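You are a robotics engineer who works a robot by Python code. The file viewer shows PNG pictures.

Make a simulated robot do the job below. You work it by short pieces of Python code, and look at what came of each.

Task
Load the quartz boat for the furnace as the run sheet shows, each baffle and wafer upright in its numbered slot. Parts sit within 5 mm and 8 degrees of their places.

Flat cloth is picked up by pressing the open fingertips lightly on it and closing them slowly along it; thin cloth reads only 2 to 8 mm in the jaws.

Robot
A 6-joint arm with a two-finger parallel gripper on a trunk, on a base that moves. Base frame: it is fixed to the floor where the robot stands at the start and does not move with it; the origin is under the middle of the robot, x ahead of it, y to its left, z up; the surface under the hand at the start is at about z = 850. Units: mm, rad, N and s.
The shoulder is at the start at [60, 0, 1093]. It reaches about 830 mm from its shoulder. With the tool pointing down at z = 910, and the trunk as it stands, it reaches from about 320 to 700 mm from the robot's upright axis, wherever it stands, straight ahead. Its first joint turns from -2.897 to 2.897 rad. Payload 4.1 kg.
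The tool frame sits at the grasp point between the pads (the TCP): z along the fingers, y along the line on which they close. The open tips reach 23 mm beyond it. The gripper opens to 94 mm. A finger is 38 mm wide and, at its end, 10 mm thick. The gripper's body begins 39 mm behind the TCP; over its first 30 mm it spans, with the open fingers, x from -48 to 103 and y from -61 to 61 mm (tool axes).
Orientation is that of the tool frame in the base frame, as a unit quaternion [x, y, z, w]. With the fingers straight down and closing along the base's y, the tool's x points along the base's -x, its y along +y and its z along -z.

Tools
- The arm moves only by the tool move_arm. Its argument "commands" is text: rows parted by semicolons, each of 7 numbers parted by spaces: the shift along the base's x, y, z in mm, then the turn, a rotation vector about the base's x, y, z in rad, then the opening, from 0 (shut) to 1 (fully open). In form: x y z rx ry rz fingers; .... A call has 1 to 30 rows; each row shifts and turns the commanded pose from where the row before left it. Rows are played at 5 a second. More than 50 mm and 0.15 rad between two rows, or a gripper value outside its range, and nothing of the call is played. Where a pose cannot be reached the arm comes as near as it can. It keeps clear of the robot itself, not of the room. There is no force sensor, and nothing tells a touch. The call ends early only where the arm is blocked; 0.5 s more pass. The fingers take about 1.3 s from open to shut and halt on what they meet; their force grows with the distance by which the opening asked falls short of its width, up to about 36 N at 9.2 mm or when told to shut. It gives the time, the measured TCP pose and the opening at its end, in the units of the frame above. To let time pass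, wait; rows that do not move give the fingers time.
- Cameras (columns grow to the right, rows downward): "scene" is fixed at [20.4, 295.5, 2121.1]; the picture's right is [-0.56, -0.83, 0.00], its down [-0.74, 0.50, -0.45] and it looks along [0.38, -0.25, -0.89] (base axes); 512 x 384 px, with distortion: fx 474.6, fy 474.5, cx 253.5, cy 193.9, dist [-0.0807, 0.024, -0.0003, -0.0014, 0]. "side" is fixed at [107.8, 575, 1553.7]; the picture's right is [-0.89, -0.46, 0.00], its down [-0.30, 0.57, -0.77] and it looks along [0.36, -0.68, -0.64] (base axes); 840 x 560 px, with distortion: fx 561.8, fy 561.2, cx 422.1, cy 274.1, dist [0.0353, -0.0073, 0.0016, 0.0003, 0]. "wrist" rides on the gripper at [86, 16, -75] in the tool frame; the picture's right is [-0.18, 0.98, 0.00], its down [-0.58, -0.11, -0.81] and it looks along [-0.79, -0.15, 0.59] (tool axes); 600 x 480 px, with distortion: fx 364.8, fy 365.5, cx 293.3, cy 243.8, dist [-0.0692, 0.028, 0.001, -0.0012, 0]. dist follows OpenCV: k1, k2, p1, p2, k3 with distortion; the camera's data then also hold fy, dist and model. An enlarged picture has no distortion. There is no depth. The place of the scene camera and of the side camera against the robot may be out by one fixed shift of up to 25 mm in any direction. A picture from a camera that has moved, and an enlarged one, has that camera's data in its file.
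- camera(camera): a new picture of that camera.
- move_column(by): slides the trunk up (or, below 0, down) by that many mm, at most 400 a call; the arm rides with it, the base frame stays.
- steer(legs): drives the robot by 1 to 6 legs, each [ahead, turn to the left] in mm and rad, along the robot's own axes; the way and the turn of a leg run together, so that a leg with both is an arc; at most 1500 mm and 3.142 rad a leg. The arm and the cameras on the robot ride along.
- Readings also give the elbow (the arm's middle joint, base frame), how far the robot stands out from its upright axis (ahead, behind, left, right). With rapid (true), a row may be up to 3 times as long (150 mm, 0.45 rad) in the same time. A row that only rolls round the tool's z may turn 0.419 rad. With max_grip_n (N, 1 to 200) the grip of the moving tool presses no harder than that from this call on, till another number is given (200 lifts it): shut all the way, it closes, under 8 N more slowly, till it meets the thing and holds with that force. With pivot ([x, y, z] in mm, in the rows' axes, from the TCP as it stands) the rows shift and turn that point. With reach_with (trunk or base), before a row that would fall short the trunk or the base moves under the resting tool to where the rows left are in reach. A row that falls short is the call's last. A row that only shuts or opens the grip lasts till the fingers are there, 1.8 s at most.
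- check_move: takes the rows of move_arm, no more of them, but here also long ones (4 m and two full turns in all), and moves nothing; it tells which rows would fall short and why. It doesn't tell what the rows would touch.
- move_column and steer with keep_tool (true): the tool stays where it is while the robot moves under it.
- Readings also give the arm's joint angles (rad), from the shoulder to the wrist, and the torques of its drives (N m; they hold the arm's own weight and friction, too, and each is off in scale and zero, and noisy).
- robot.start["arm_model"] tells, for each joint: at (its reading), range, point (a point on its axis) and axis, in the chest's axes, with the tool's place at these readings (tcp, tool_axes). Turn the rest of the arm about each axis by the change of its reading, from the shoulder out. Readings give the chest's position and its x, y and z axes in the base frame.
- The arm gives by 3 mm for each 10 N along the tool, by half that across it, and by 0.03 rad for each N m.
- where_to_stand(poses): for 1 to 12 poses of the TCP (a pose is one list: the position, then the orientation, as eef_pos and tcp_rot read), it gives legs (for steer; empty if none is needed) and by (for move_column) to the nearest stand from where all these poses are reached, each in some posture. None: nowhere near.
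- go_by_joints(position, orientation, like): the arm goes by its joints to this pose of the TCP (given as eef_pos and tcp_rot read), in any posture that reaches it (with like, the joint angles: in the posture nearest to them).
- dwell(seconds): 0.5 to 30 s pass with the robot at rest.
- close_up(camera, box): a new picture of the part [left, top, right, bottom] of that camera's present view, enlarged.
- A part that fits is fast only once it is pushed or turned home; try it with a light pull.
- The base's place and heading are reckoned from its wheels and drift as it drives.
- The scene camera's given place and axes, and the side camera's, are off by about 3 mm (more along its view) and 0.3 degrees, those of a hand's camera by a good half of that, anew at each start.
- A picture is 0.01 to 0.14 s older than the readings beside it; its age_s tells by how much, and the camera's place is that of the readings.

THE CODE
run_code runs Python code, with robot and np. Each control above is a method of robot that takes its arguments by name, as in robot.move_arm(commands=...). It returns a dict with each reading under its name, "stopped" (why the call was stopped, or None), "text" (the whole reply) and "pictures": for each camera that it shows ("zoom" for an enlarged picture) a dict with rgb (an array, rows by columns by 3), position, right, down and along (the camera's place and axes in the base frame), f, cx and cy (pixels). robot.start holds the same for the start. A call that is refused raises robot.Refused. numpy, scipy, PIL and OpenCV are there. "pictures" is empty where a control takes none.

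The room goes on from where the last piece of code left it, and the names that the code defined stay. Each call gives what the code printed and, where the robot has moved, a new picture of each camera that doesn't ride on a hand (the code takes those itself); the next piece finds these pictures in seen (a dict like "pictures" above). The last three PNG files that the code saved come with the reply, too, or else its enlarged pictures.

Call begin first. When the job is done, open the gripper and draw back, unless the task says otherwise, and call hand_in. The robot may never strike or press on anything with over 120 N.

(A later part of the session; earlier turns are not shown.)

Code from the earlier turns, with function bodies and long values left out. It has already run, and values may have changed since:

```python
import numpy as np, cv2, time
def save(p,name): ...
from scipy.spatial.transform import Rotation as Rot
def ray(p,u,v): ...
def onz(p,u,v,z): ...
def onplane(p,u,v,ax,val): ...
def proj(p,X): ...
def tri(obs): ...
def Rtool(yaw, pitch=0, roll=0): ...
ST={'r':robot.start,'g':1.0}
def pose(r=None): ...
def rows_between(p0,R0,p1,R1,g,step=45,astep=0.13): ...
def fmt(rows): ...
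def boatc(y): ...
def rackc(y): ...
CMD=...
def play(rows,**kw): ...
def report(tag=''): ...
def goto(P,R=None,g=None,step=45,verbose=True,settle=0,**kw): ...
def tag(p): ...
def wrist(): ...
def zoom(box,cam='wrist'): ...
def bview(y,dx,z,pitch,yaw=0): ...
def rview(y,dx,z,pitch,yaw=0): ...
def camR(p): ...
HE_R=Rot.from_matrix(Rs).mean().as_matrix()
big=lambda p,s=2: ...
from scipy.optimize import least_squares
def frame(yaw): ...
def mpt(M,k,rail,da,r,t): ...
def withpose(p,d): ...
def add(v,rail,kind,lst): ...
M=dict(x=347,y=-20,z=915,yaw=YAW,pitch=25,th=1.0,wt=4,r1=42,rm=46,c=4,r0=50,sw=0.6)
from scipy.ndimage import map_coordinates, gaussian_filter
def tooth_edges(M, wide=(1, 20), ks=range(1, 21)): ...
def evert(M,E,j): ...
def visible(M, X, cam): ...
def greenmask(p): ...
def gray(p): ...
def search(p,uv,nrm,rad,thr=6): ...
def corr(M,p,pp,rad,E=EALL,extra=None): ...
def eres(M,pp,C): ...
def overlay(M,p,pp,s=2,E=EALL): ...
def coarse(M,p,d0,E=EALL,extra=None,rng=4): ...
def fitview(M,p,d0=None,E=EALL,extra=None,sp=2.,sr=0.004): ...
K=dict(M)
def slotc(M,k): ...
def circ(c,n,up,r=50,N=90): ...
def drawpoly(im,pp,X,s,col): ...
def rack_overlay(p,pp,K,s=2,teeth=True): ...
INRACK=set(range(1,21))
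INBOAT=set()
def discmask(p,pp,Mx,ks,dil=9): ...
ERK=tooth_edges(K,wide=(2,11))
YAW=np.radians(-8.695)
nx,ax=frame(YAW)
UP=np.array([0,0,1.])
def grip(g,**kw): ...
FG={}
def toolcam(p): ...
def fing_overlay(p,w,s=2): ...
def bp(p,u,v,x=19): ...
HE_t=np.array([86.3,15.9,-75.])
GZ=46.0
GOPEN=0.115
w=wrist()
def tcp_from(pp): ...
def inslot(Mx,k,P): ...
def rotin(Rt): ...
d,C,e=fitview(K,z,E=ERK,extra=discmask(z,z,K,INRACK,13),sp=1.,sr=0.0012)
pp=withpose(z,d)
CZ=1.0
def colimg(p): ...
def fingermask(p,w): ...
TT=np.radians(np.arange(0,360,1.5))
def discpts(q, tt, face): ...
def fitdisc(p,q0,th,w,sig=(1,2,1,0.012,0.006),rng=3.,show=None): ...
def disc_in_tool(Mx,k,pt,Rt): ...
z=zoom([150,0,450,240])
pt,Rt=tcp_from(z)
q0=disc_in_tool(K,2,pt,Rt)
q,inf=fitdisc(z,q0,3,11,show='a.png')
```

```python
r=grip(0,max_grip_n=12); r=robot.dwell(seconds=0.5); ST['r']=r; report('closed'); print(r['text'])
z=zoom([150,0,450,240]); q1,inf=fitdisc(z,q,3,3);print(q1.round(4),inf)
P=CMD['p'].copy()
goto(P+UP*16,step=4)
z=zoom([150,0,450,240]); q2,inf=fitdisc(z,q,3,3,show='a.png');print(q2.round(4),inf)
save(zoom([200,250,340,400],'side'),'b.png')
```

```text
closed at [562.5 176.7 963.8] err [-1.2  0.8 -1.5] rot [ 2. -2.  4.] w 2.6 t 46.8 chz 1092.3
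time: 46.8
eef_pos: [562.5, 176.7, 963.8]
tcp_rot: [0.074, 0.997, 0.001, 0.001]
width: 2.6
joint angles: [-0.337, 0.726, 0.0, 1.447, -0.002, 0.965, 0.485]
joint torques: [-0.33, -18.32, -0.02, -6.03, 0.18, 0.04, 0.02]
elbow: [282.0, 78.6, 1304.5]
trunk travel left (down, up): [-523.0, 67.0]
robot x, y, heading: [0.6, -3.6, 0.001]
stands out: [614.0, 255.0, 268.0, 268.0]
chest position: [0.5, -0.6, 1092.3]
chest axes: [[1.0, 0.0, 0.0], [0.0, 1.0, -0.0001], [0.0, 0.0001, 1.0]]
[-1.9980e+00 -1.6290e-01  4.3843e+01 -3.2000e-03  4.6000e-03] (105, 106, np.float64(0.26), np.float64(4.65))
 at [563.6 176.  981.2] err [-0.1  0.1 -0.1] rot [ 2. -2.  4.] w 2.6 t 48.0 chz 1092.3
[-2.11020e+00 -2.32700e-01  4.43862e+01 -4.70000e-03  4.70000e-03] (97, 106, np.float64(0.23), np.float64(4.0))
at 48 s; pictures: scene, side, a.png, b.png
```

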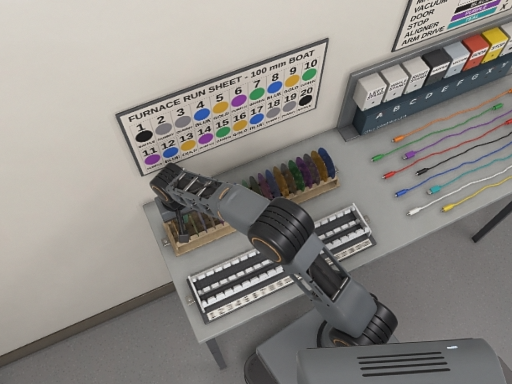

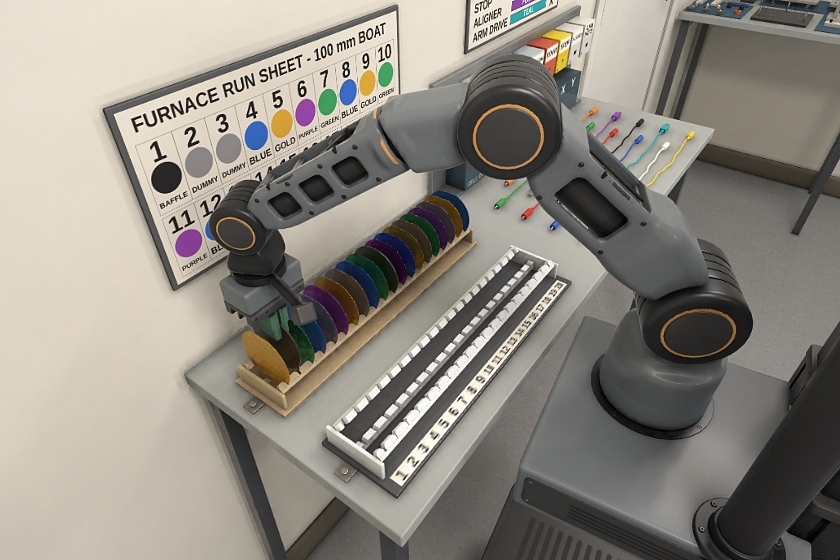

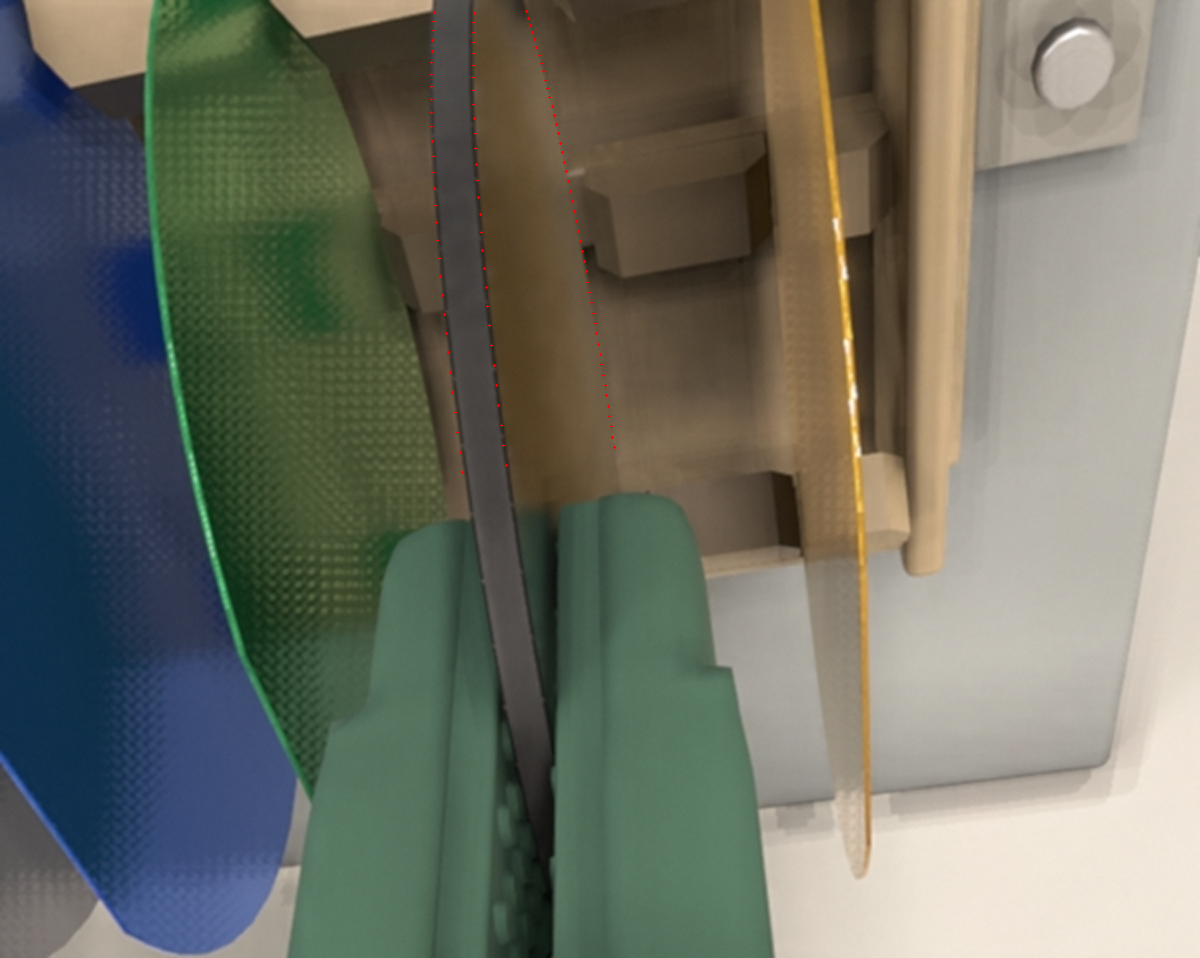

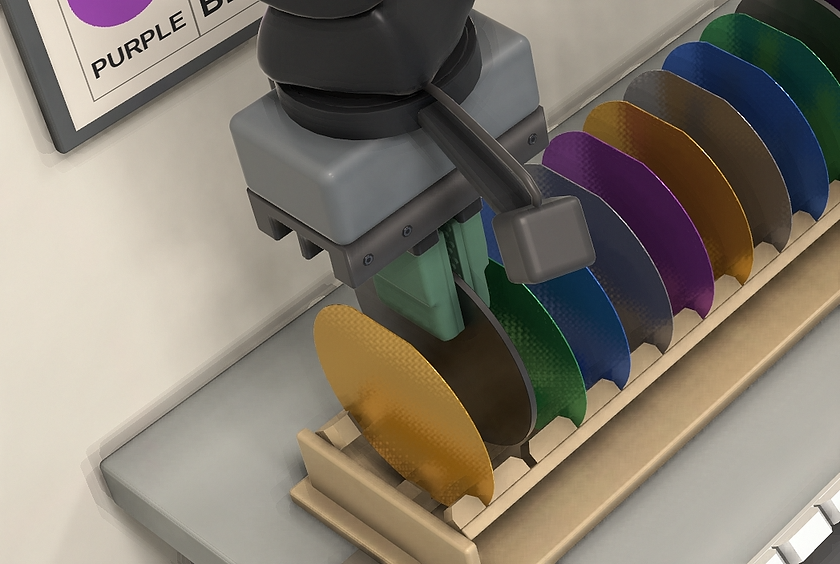

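```python
INRACK.discard(2)
def heldmask(p,q,w):
    m=np.zeros(p['rgb'].shape[:2],np.uint8); cam=toolcam(p)
    P=np.r_[discpts(q,TT,2.),discpts(q,TT,-2.)]
    cv2.fillConvexPoly(m,cv2.convexHull(proj(cam,P).astype(np.int32)),1)
    return (cv2.dilate(m,np.ones((13,13),np.uint8))>0)|fingermask(p,w)
def measure_boat(k,q,th,show=None,box=(100,0,500,320),refit=True):
    z=zoom(box); z['mask']=np.zeros(z['rgb'].shape[:2],bool)
    mk=heldmask(z,q,th)|discmask(z,z,M,INBOAT,13)
    d,C,e=fitview(M,z,extra=mk,sp=1.,sr=0.0012); pp=withpose(z,d); pt,Rt=tcp_from(pp)
    inf=None
    if refit:
        z2=zoom([150,0,450,240]); q,inf=fitdisc(z2,q,th,th,rng=1.0,sig=(0.7,1,0.7,0.006,0.004))
    c=pt+Rt@q[:3]; nn=Rt@Rot.from_rotvec([q[3],0,q[4]]).apply([0,1,0])
    off=inslot(M,k,c)-[0,0,CZ]; lean=nn[2]; yaw=-nn@nx
    print(' boat',k,'disc off n,a,z',off.round(2),'lean,yaw mrad',np.round([lean*1e3,yaw*1e3],1),'| d',d[:3].round(1),len(C[0]),round(e,2),'q',q[:3].round(2),(q[3:]*1e3).round(1),inf)
    if show:
        im=overlay(M,z,pp); drawpoly(im,toolcam(z),discpts(q,TT,0),2,(0,255,255)); save(im,show)
    return off,lean,yaw,q,(len(C[0]),e)
goto(CMD['p']+UP*104,step=30)
goto(slotc(M,1)+UP*(GZ+120),step=35)
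goto(slotc(M,1)+UP*(GZ+22),step=30,settle=2)
off,lean,yaw,q,_=measure_boat(1,q2,3,show='a.png')
save(zoom([290,330,450,490],'side'),'b.png')
```

```text
at [ 563.1  176.8 1085.1] err [-0.6  0.9 -0.2] rot [ 2. -2.  4.] w 2.6 t 49.2 chz 1092.2
 at [ 384.1  229.1 1083.2] err [-1.  -0.1 -1.7] rot [-0. -2.  4.] w 2.6 t 50.8 chz 1092.3
 at [385.1 227.5 985.4] err [ 0.  -1.7 -1.5] rot [ 2. -2.  4.] w 2.6 t 52.0 chz 1092.3
 boat 1 disc off n,a,z [ 1.71 -0.59 21.1 ] lean,yaw mrad [2.4 1.5] | d [1.2 0.2 1.1] 151 0.24 q [-1.65 -0.19 44.51] [-2.1  3.3] (104, 104, np.float64(0.1), np.float64(5.23))
at 52 s; pictures: scene, side, a.png, b.png
```

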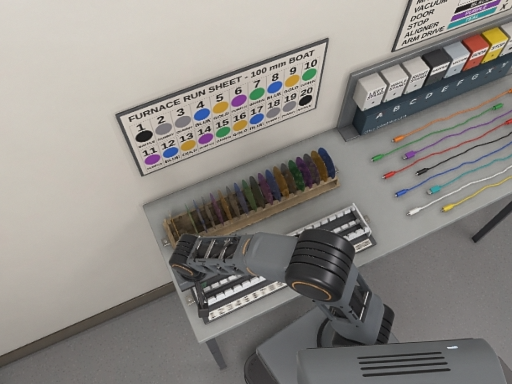

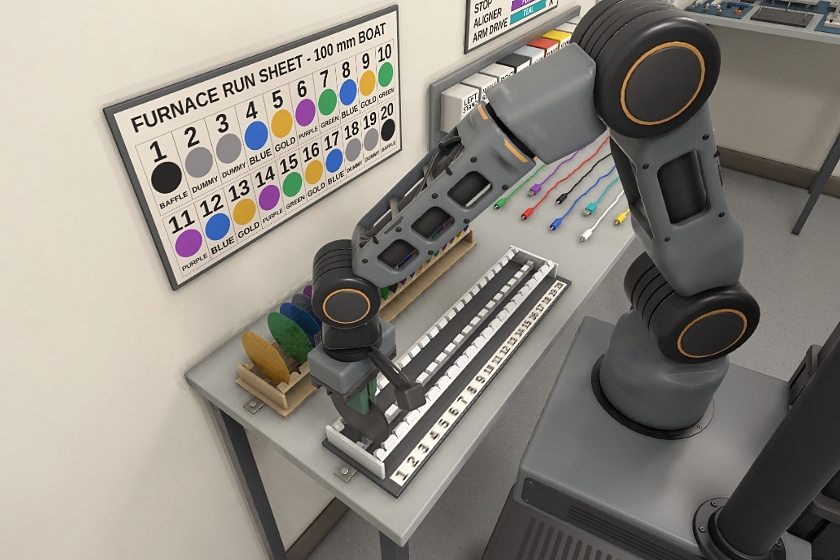

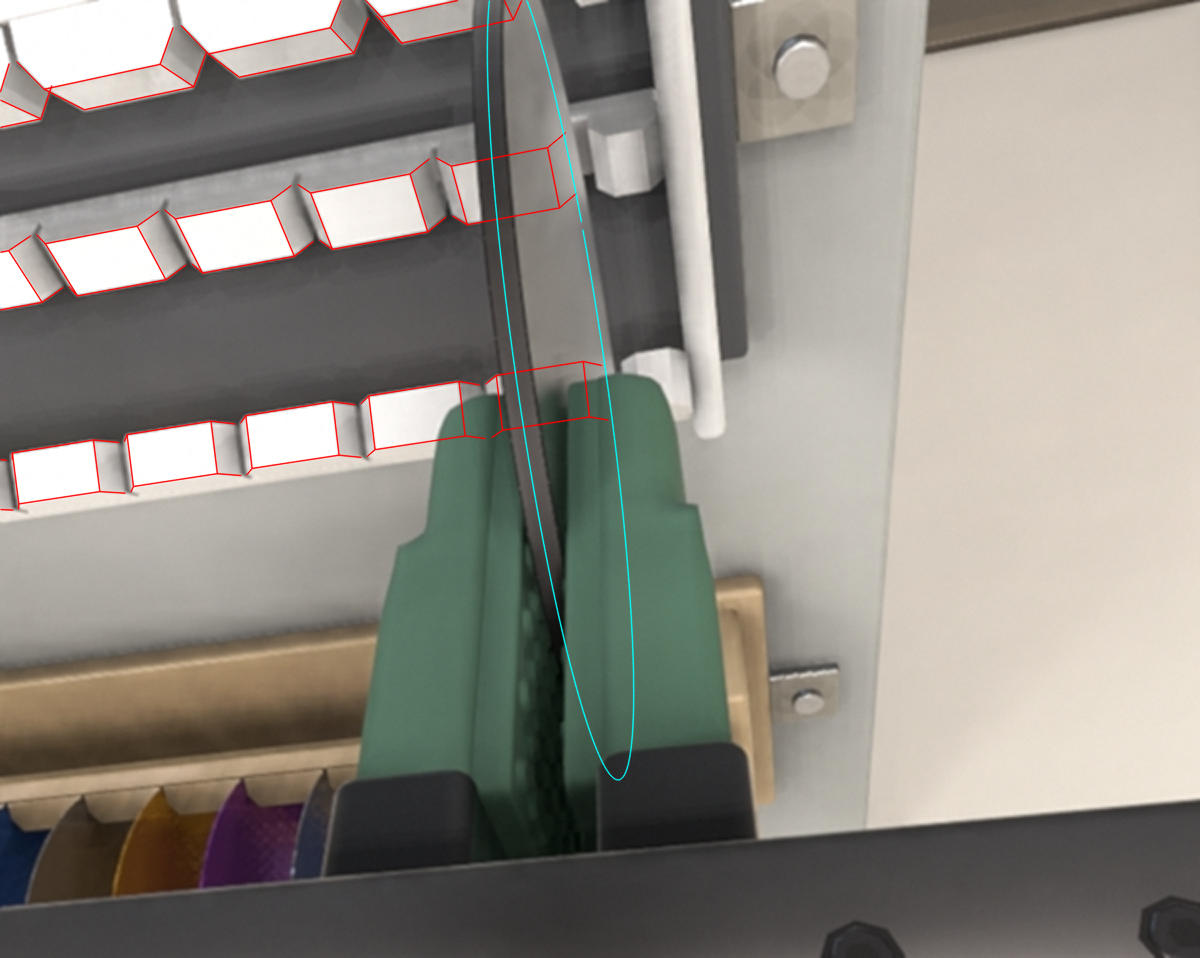

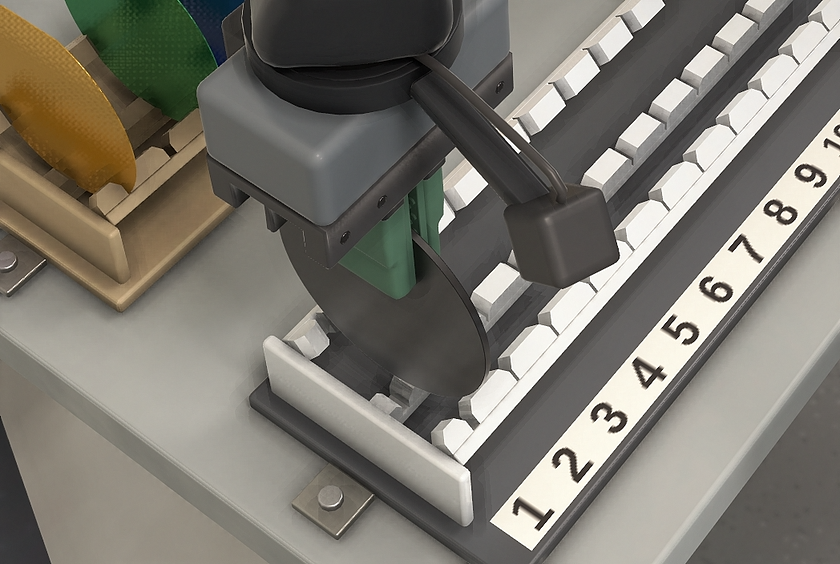

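```python
def correct(off,lean,h,step=5,gain=1.0,settle=2):
    da=off[1]+38*lean
    goto(CMD['p']-nx*off[0]*gain-ax*da*gain+UP*(h-off[2]),step=step,settle=settle)
correct(off,lean,12)
off,lean,yaw,q,_=measure_boat(1,q,3)
correct(off,lean,1.5,step=3)
off,lean,yaw,q,_=measure_boat(1,q,3,show='a.png')
print(ST['r']['joint torques'])
save(zoom([310,380,420,490],'side'),'b.png')
```

```text
at [383.5 230.  977.3] err [ 0.1  0.  -0.5] rot [ 2. -2.  4.] w 2.6 t 53.0 chz 1092.3
 boat 1 disc off n,a,z [-0.03  1.81 12.86] lean,yaw mrad [3.6 1.7] | d [-0.3 -1.   0.4] 152 0.22 q [-1.63 -0.15 44.34] [-2.   3.4] (102, 104, np.float64(0.07), np.float64(5.21))
 at [383.3 229.5 965.8] err [ 0.1  1.5 -0.6] rot [ 2. -4.  4.] w 2.6 t 54.3 chz 1092.3
 boat 1 disc off n,a,z [-0.63 -0.34  1.3 ] lean,yaw mrad [2.1 3.2] | d [ 1.2 -0.9 -0.5] 150 0.23 q [-1.48 -0.15 44.39] [0.2 1.7] (104, 104, np.float64(0.11), np.float64(5.21))
[-0.39, -12.47, -0.03, -5.04, 0.18, 0.28, 0.01]
at 54 s; pictures: scene, side, a.png, b.png
```

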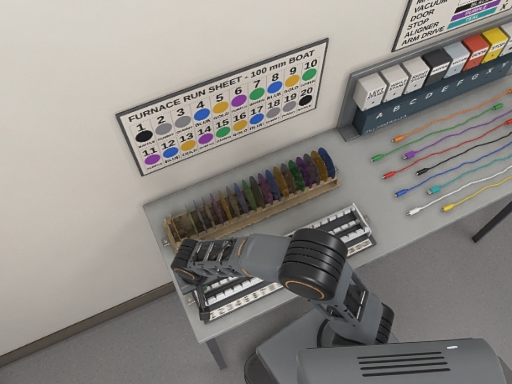

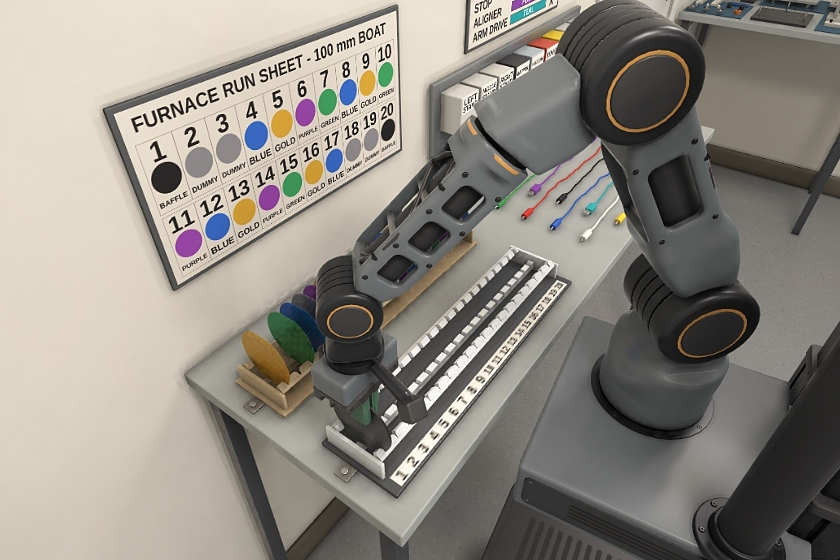

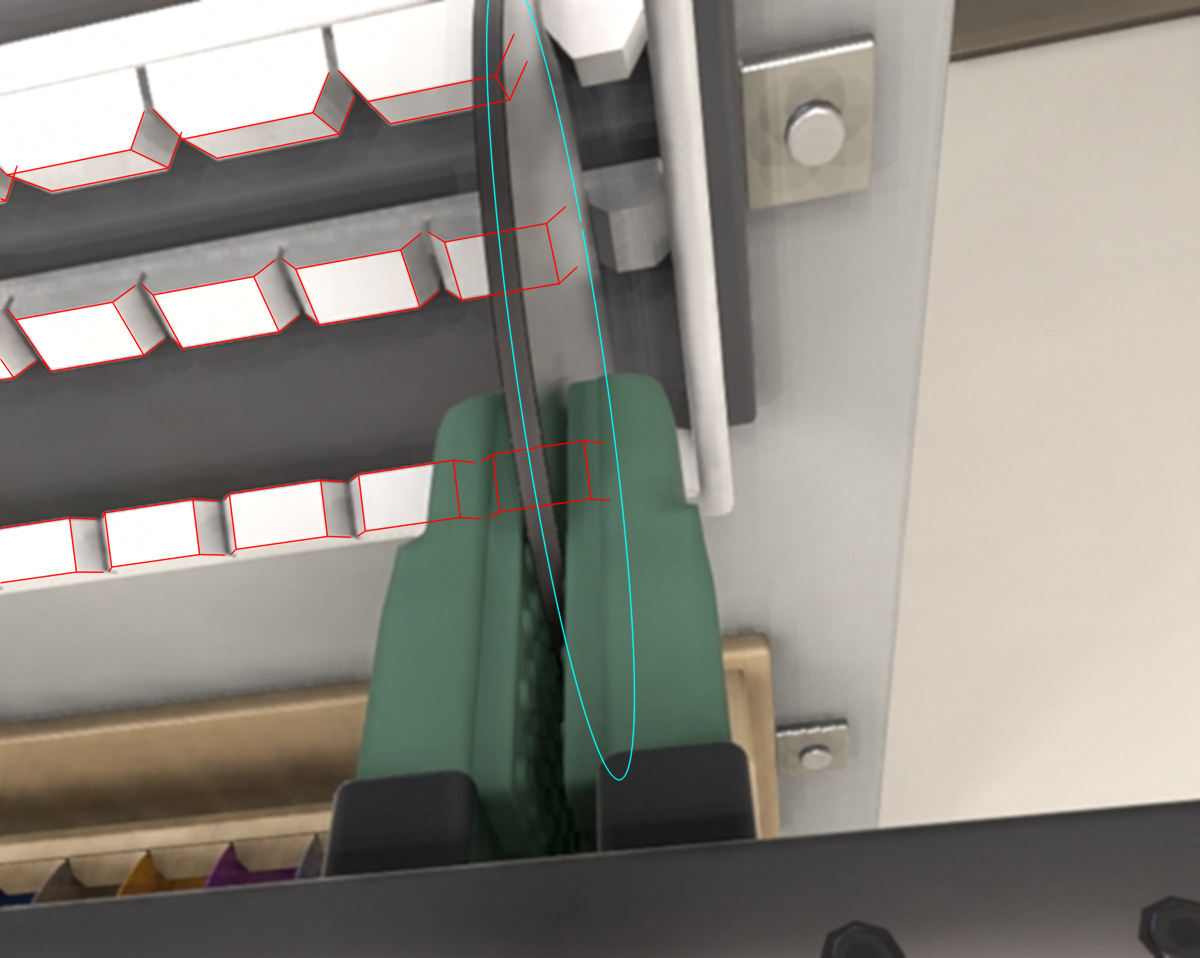

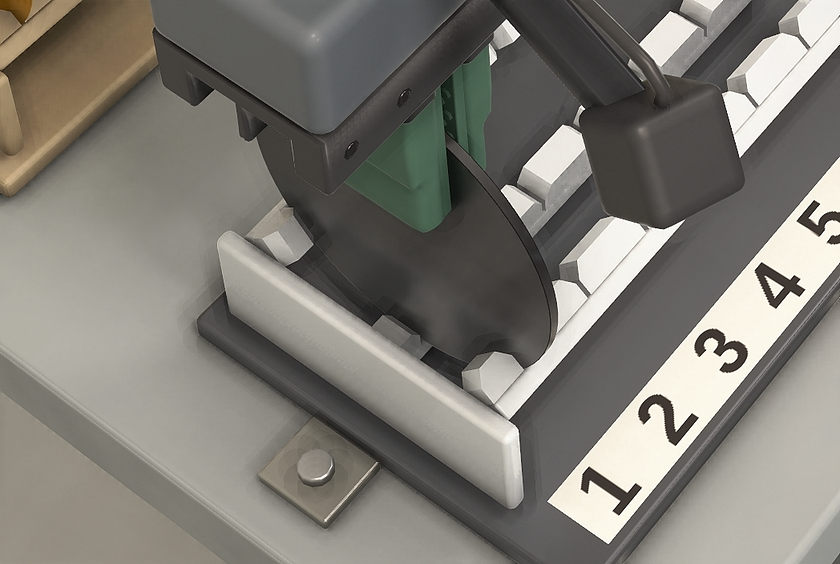

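```python
r=grip(GOPEN); r=robot.dwell(seconds=0.5); ST['r']=r; report('open')
INBOAT.add(1)
z=zoom([150,0,450,240]); q3,inf=fitdisc(z,q,3,11);print(q3.round(4),inf)
goto(CMD['p']+UP*42,step=14)
save(zoom([310,380,420,490],'side'),'b.png')
def where(box=(100,0,500,320)):
    z=zoom(box); z['mask']=np.zeros(z['rgb'].shape[:2],bool)
    mk=fingermask(z,ST['r']['width'])|discmask(z,z,M,INBOAT,13)
    d,C,e=fitview(M,z,extra=mk,sp=1.,sr=0.0012); return tcp_from(withpose(z,d))
P0=slotc(M,6)+UP*80
goto(P0+UP*30); 
for dv in ([0,0,0],[0,0,-10],[0,0,-10],[0,0,-10],[0,0.5,0],[0,0.5,0],[0,0.5,0],[0,-0.5,0],[0,-0.5,0],[0,-0.5,0],[0,0,0],[0,0,10],[0,0,10],[0,0,-10],[0,0,-10],[0,2,0],[0,-2,0],[0,0,-2],[0,0,-2]):
    P0=P0+nx*dv[0]+ax*dv[1]+UP*dv[2]
    goto(P0,step=5 if abs(dv[2])<20 else 30,settle=2,verbose=False)
    pt,Rt=where(); d=pt-CMD['p']; pr=pose()[0]-CMD['p']
    print(dv,'true err',np.round([d@nx,d@ax,d[2]],2),(rotin(Rt)*1e3).round(1),'read',np.round([pr@nx,pr@ax,pr[2]],1),ST['r']['joint angles'],ST['r']['time'])
```

```text
open at [383.3 229.6 965.7] err [ 0.1  1.6 -0.7] rot [ 2. -4.  4.] w 10.5 t 55.6 chz 1092.3
[-1.97340e+00 -2.32700e-01  4.42616e+01 -3.50000e-03  4.10000e-03] (117, 119, np.float64(0.2), np.float64(4.99))
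 at [ 382.6  226.8 1008.1] err [-0.6 -1.2 -0.3] rot [ 2. -4.  4.] w 10.5 t 56.7 chz 1092.3
 at [ 365.1  106.8 1025. ] err [-1.1  1.1 -3.9] rot [ 4. -2.  2.] w 10.5 t 57.7 chz 1092.2
[0, 0, 0] true err [-0.88  1.24 -1.43] [ 1.6 -2.2  3.3] read [-0.8 -0.2 -1.5] [-0.333, 0.108, 0.0, 2.295, 0.0, 0.735, 0.482] 59.6
[0, 0, -10] true err [-1.2   0.7  -1.27] [ 1.3 -2.3  3.3] read [-1.6  0.6 -0.9] [-0.332, 0.131, 0.0, 2.306, 0.0, 0.703, 0.482] 60.5
[0, 0, -10] true err [-0.88  1.66 -1.21] [ 1.  -2.8  3.4] read [ 0.1  0.3 -1.5] [-0.335, 0.159, 0.0, 2.309, 0.0, 0.672, 0.483] 61.4
[0, 0, -10] true err [-0.19  0.71 -1.02] [ 1.3 -5.   3.3] read [ 0.9  0.1 -0.4] [-0.332, 0.185, 0.0, 2.314, 0.0, 0.639, 0.48] 62.3
[0, 0.5, 0] true err [ 0.1   0.26 -0.91] [ 1.5 -3.5  3.5] read [ 1.  -0.4 -0.3] [-0.332, 0.185, 0.0, 2.314, 0.0, 0.639, 0.48] 63.0
[0, 0.5, 0] true err [-0.45  1.19 -0.96] [ 1.3 -4.1  3.4] read [-0.1 -0.1 -1.9] [-0.335, 0.185, 0.0, 2.314, 0.0, 0.639, 0.483] 63.7
[0, 0.5, 0] true err [-0.45  0.68 -0.96] [ 1.3 -3.7  3.3] read [-0.2 -0.6 -1.9] [-0.335, 0.185, 0.0, 2.314, 0.0, 0.641, 0.483] 64.4
[0, -0.5, 0] true err [-0.52  1.19 -0.94] [ 1.2 -4.5  3.4] read [-0.2 -0.1 -1.9] [-0.335, 0.185, 0.0, 2.314, 0.0, 0.639, 0.483] 65.1
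[0, -0.5, 0] true err [-0.45  1.68 -0.96] [ 1.4 -3.7  3.4] read [-0.2  0.4 -1.9] [-0.335, 0.185, 0.0, 2.314, 0.0, 0.639, 0.483] 65.8
[0, -0.5, 0] true err [-0.96  1.32 -1.01] [ 1.4 -4.4  3.3] read [ 0.2 -0.5 -0.6] [-0.333, 0.183, 0.0, 2.316, 0.0, 0.639, 0.482] 66.5
[0, 0, 0] true err [-0.82  1.33 -1.02] [ 1.4 -2.8  3.4] read [ 0.2 -0.5 -0.6] [-0.333, 0.183, 0.0, 2.316, 0.0, 0.639, 0.482] 67.2
[0, 0, 10] true err [-0.83  1.54 -0.69] [ 1.4 -3.4  3.4] read [-0.1  0.5 -0.9] [-0.333, 0.157, 0.0, 2.309, 0.0, 0.672, 0.483] 68.1
[0, 0, 10] true err [-0.92  1.66 -0.9 ] [ 1.9 -4.   3.6] read [ 0.3  1.4 -0.9] [-0.335, 0.133, 0.0, 2.302, 0.0, 0.705, 0.483] 69.0
[0, 0, -10] true err [-0.97  1.79 -0.91] [ 1.2 -2.5  3.3] read [-0.   1.7 -1.1] [-0.335, 0.157, 0.0, 2.309, 0.0, 0.672, 0.483] 69.9
[0, 0, -10] true err [-0.61  0.71 -0.72] [ 1.  -3.1  3.4] read [ 0.3 -0.  -1.4] [-0.332, 0.183, 0.0, 2.316, 0.0, 0.641, 0.48] 70.8
[0, 2, 0] true err [-0.51  1.05 -0.7 ] [ 1.3 -3.4  3.6] read [-0.1 -0.6 -0.3] [-0.339, 0.185, 0.0, 2.313, 0.0, 0.641, 0.487] 71.5
[0, -2, 0] true err [-0.58  1.09 -0.86] [ 1.2 -3.2  3.2] read [-0.1  0.2 -1.1] [-0.332, 0.183, 0.0, 2.316, 0.0, 0.639, 0.482] 72.2
[0, 0, -2] true err [-0.59  1.04 -1.06] [ 1.4 -3.6  3.5] read [-1.1 -0.8 -1.2] [-0.333, 0.19, 0.0, 2.318, 0.0, 0.632, 0.482] 72.9
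[0, 0, -2] true err [-1.56  1.55 -1.1 ] [ 1.5 -4.4  3.4] read [-1.   0.3 -0.1] [-0.335, 0.194, 0.0, 2.32, 0.0, 0.625, 0.483] 73.6
at 74 s; pictures: scene, side, b.png
```

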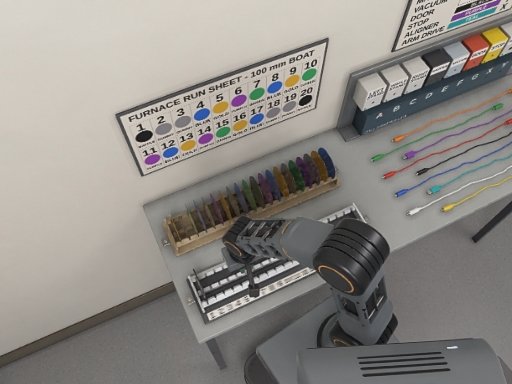

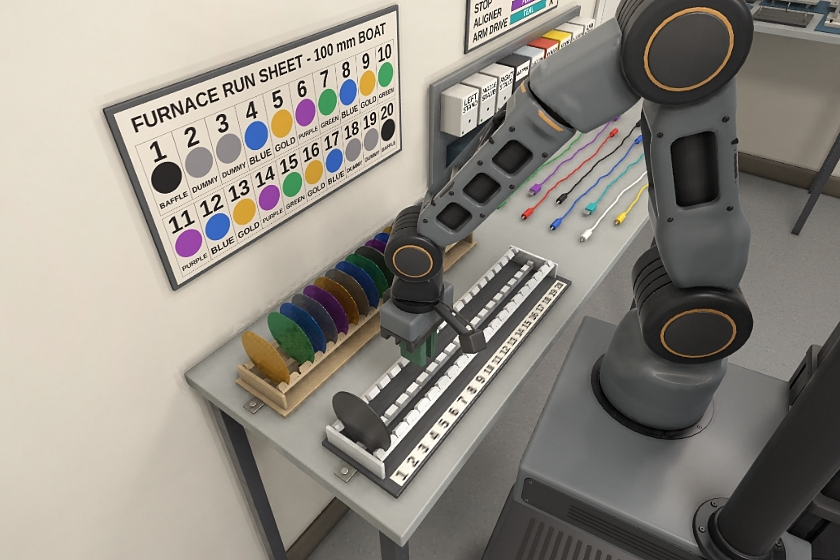

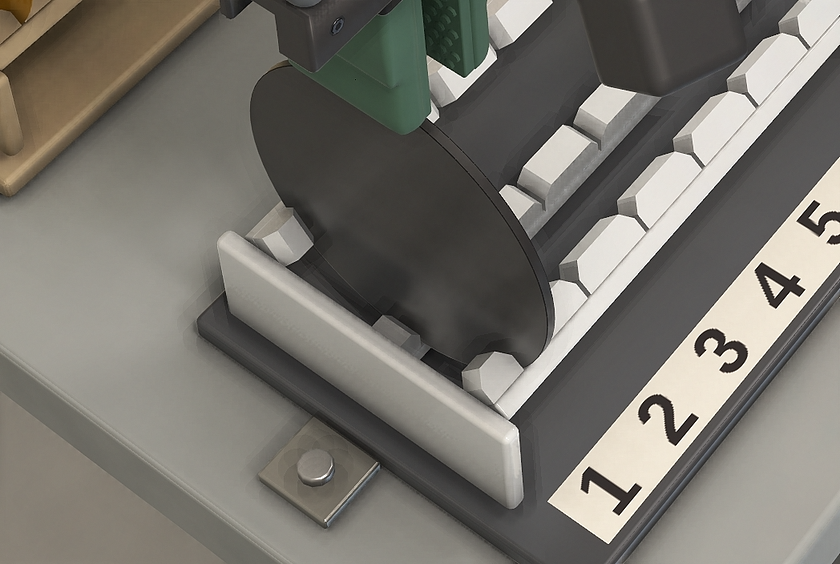

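```python
BIAS=np.array([-0.7,1.2,-1.0])   # true - commanded in (n,a,z)
def naz(v): return nx*v[0]+ax*v[1]+UP*v[2]
RT=Rot.from_rotvec(naz([-0.0015,0.003,-0.002])).as_matrix()@Rtool(YAW)
ZB=[150,0,450,240]
def thick(k): return 3.0 if k in (2,11) else 0.7
def approach(k,show=None):
    th=thick(k); c=slotc(K,k)-naz(BIAS)
    if CMD['p'][2]<K['z']+95: goto(np.r_[CMD['p'][:2],K['z']+100],step=25,verbose=False)
    goto(c+UP*105,RT,g=GOPEN,step=40,verbose=False)
    goto(c+UP*84,step=20,settle=2,verbose=False)
    z=zoom(ZB); pt,Rt=tcp_from(z); q0=disc_in_tool(K,k,pt,Rt); q,inf=fitdisc(z,q0,th,11,rng=2.4)
    print(' hover',k,'pred',q0[:3].round(2),'fit',q[:3].round(2),(q[3:]*1e3).round(1),inf)
    ytop=q[1]+35*q[3]
    assert abs(q0[1])<2.8 and abs(ytop)<2.5, 'hover offset'
    goto(CMD['p']+UP*(GZ-84)+ax*0.5*ytop,step=13,settle=2,verbose=False)
    for it in range(4):
        z=zoom(ZB); pt,Rt=tcp_from(z); q0=disc_in_tool(K,k,pt,Rt); q,inf=fitdisc(z,q0,th,11,rng=2.4,show=show)
        yp=q[1]+30*q[3]+0.25
        print(' grip ',k,'pred',q0[:3].round(2),'fit',q[:3].round(2),(q[3:]*1e3).round(1),inf,'pad off',round(yp,2))
        assert abs(yp)<2.6 and abs(q[1]-q0[1])<2.3,'grip offset'
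        if abs(yp)<0.55 or it==3: break
        goto(CMD['p']+ax*0.7*yp,settle=2,verbose=False)
    return q,z
q,z=approach(5,show='a.png'); report()
```

```text
hover 5 pred [-0.5  -0.88 82.52] fit [-0.41 -0.09 82.51] [ 0.4 -0.2] (64, 71, np.float64(0.08), np.float64(4.62))
 grip  5 pred [-0.8   0.57 44.18] fit [-0.88  0.35 44.18] [0.1 1.2] (74, 76, np.float64(0.09), np.float64(5.04)) pad off 0.61
 grip  5 pred [-0.78  0.57 44.39] fit [-0.82  0.3  44.38] [0.1 1.2] (75, 77, np.float64(0.1), np.float64(5.07)) pad off 0.55
 grip  5 pred [-0.91  0.18 43.7 ] fit [-0.53 -0.65 43.83] [-0.   0.1] (73, 75, np.float64(0.12), np.float64(5.07)) pad off -0.4
 at [553.1 102.5 965.4] err [-0.1 -0.1 -0.9] rot [1. 1. 2.] w 10.5 t 79.5 chz 1092.3
at 80 s; pictures: scene, side, a.png
```

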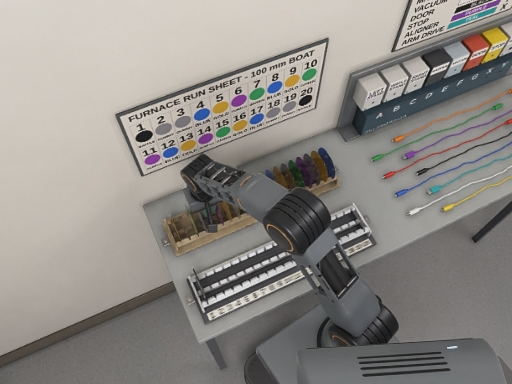

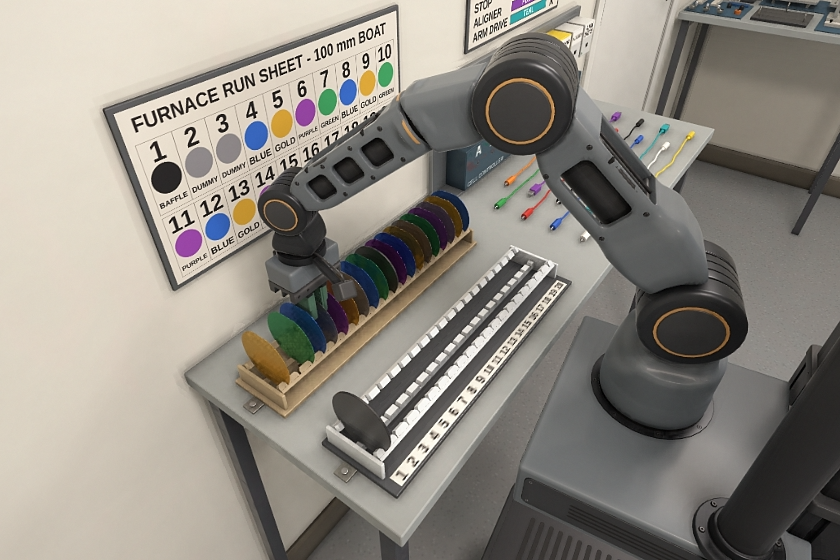

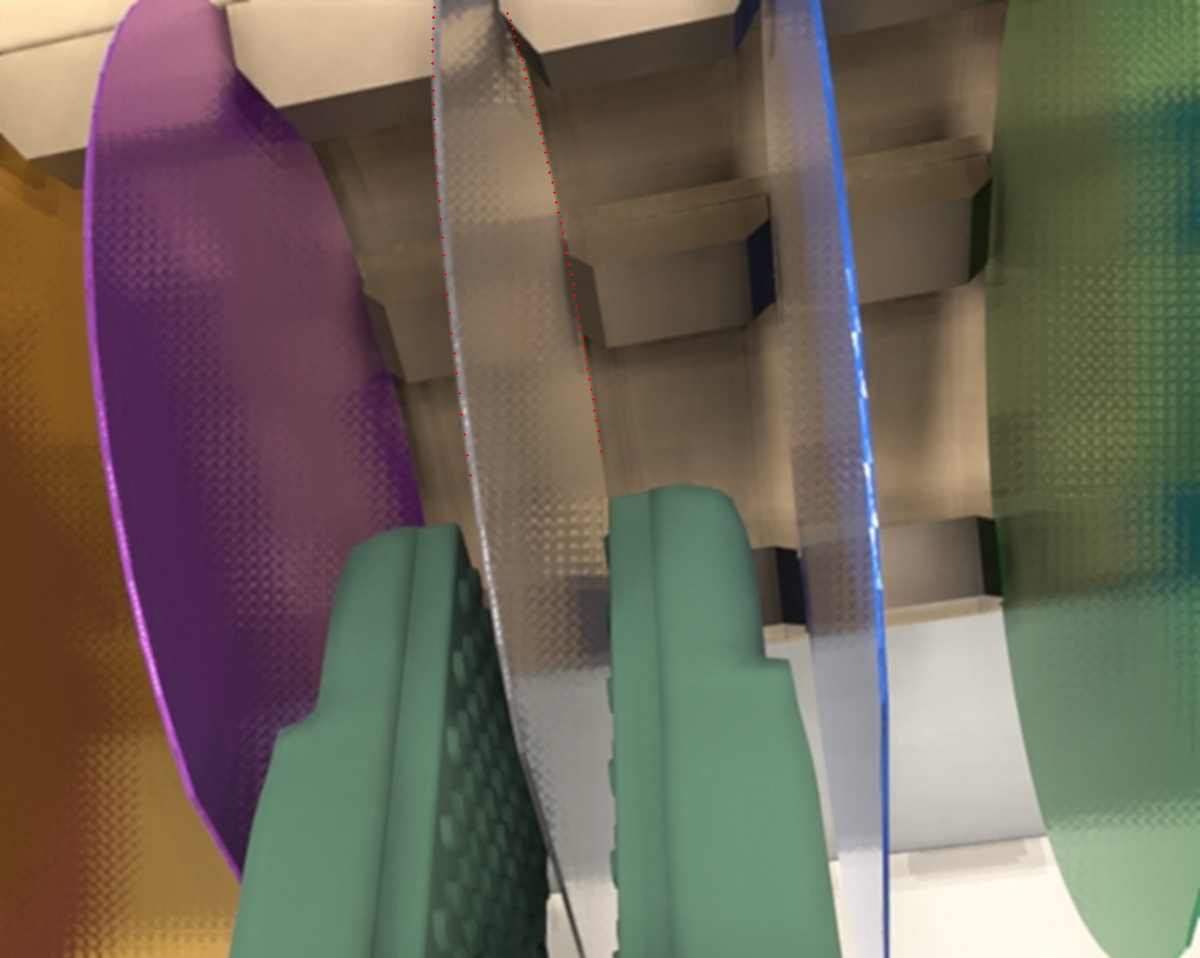

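```python
def takeout(k,q,show=None):
    th=thick(k)
    grip(0,max_grip_n=12); ST['r']=robot.dwell(seconds=0.6); w0=ST['r']['width']
    goto(CMD['p']+UP*16,step=4,verbose=False,settle=1)
    z=zoom(ZB); q2,inf=fitdisc(z,np.r_[q[0],-0.2,q[2],0,0.002],th,th,rng=1.5,show=show)
    print(' held',k,'w',w0,ST['r']['width'],'fit',q2[:3].round(2),(q2[3:]*1e3).round(1),inf)
    return q2,inf
q2,inf=takeout(5,q,'a.png')
save(zoom([240,250,380,390],'side'),'b.png')
```

```text
held 5 w 0.5 0.5 fit [ 0.    0.   44.01] [0.6 3.1] (72, 72, np.float64(0.06), np.float64(5.23))
at 87 s; pictures: scene, side, a.png, b.png
```

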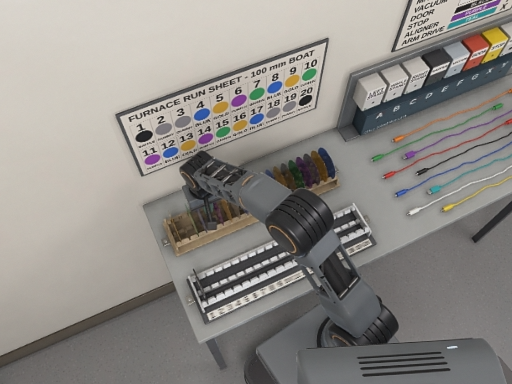

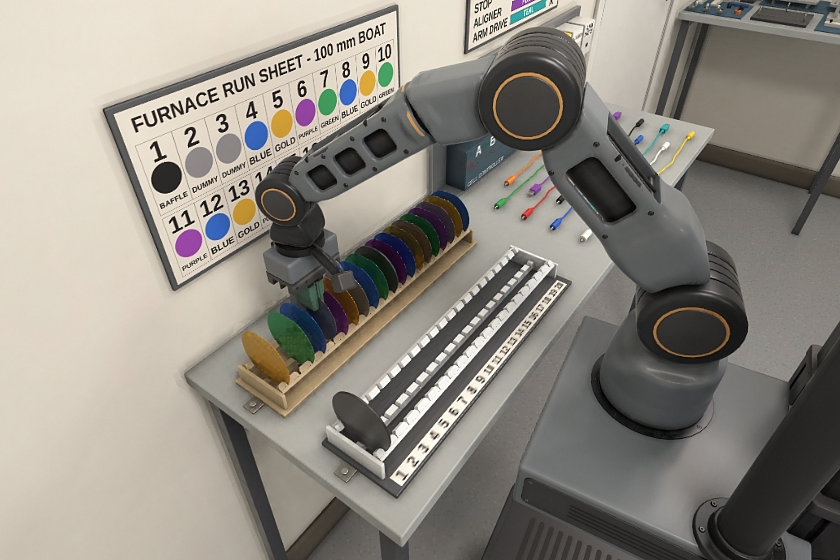

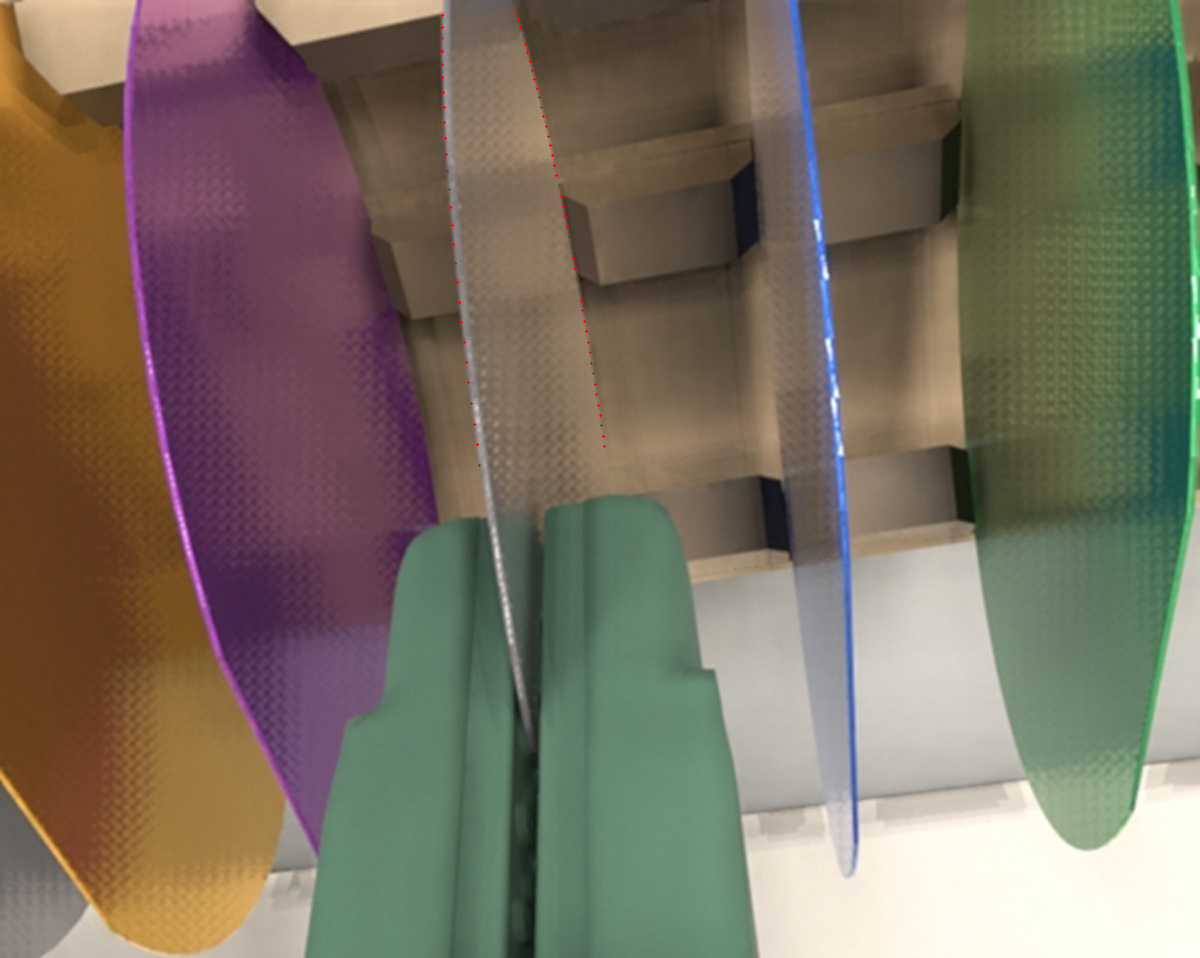

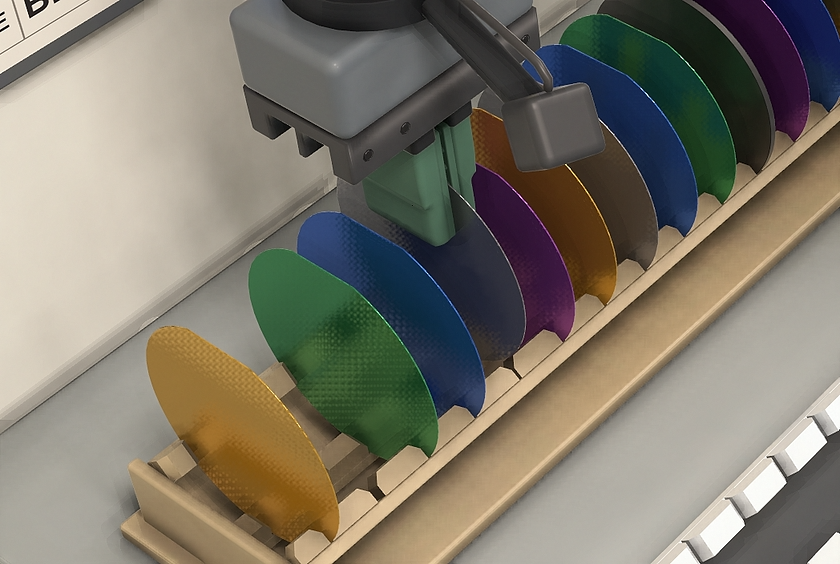

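```python
def carry(k,b,q,show=None):
    th=thick(k); INRACK.discard(k)
    goto(np.r_[CMD['p'][:2],K['z']+GZ+120],step=30,verbose=False)
    c=slotc(M,b)-naz(BIAS)+nx*q[0]+UP*(q[2]+CZ)
    goto(c+UP*120,step=35,verbose=False,settle=1)
    goto(c+UP*21,step=25,settle=2,verbose=False)
    off,lean,yaw,qq,(n_,e)=measure_boat(b,q,th)
    assert n_>40 and e<0.6 and abs(off[1])<3 and abs(off[0])<3.5 and abs(qq[1])<0.8,'hover'
    correct2(off,lean,13,0.8)
    for it in range(3):
        off,lean,yaw,qq,(n_,e)=measure_boat(b,q,th)
        assert n_>40 and e<0.6 and abs(off[1])<2.6 and abs(off[0])<3 and abs(qq[1])<0.8,'entry'
        if abs(off[1]+38*lean)<0.8 or it==2: break
        correct2(off,lean,13,0.6)
    correct2(off,lean,1.2,0.6,step=3)
    off,lean,yaw,qq,(n_,e)=measure_boat(b,q,th,show=show)
    return off,lean,yaw,qq
def correct2(off,lean,h,gain,step=5):
    da=off[1]+38*lean
    goto(CMD['p']-nx*off[0]*gain-ax*da*gain+UP*(h-off[2]),step=step,settle=2,verbose=False)
qh=np.r_[(q[0]+q2[0])/2,q2[1],q2[2],q2[3:]]
off,lean,yaw,qq=carry(5,2,qh,'a.png')
print(ST['r']['joint torques'])
save(zoom([310,370,420,480],'side'),'b.png')
```

```text
boat 2 disc off n,a,z [-0.18  0.55 20.32] lean,yaw mrad [-3.5 -2.8] | d [ 0.9 -0.3  1.1] 172 0.2 q [-0.53  0.2  44.  ] [4.7 6.5] (60, 74, np.float64(0.08), np.float64(4.16))
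 boat 2 disc off n,a,z [ 0.1  -0.47 13.94] lean,yaw mrad [-0.9  0.4] | d [ 0.1 -0.4  0.9] 166 0.22 q [-0.12 -0.05 44.07] [0.9 3.2] (57, 72, np.float64(0.07), np.float64(4.06))
 boat 2 disc off n,a,z [ 0.19 -0.3   1.25] lean,yaw mrad [0.8 0.5] | d [-0.1  0.4 -0.6] 163 0.27 q [-2.700e-01  2.000e-02  4.402e+01] [-0.2  3.1] (65, 73, np.float64(0.13), np.float64(4.52))
[-0.47, -12.52, -0.16, -4.45, 0.16, 0.06, 0.06]
at 94 s; pictures: scene, side, a.png, b.png
```

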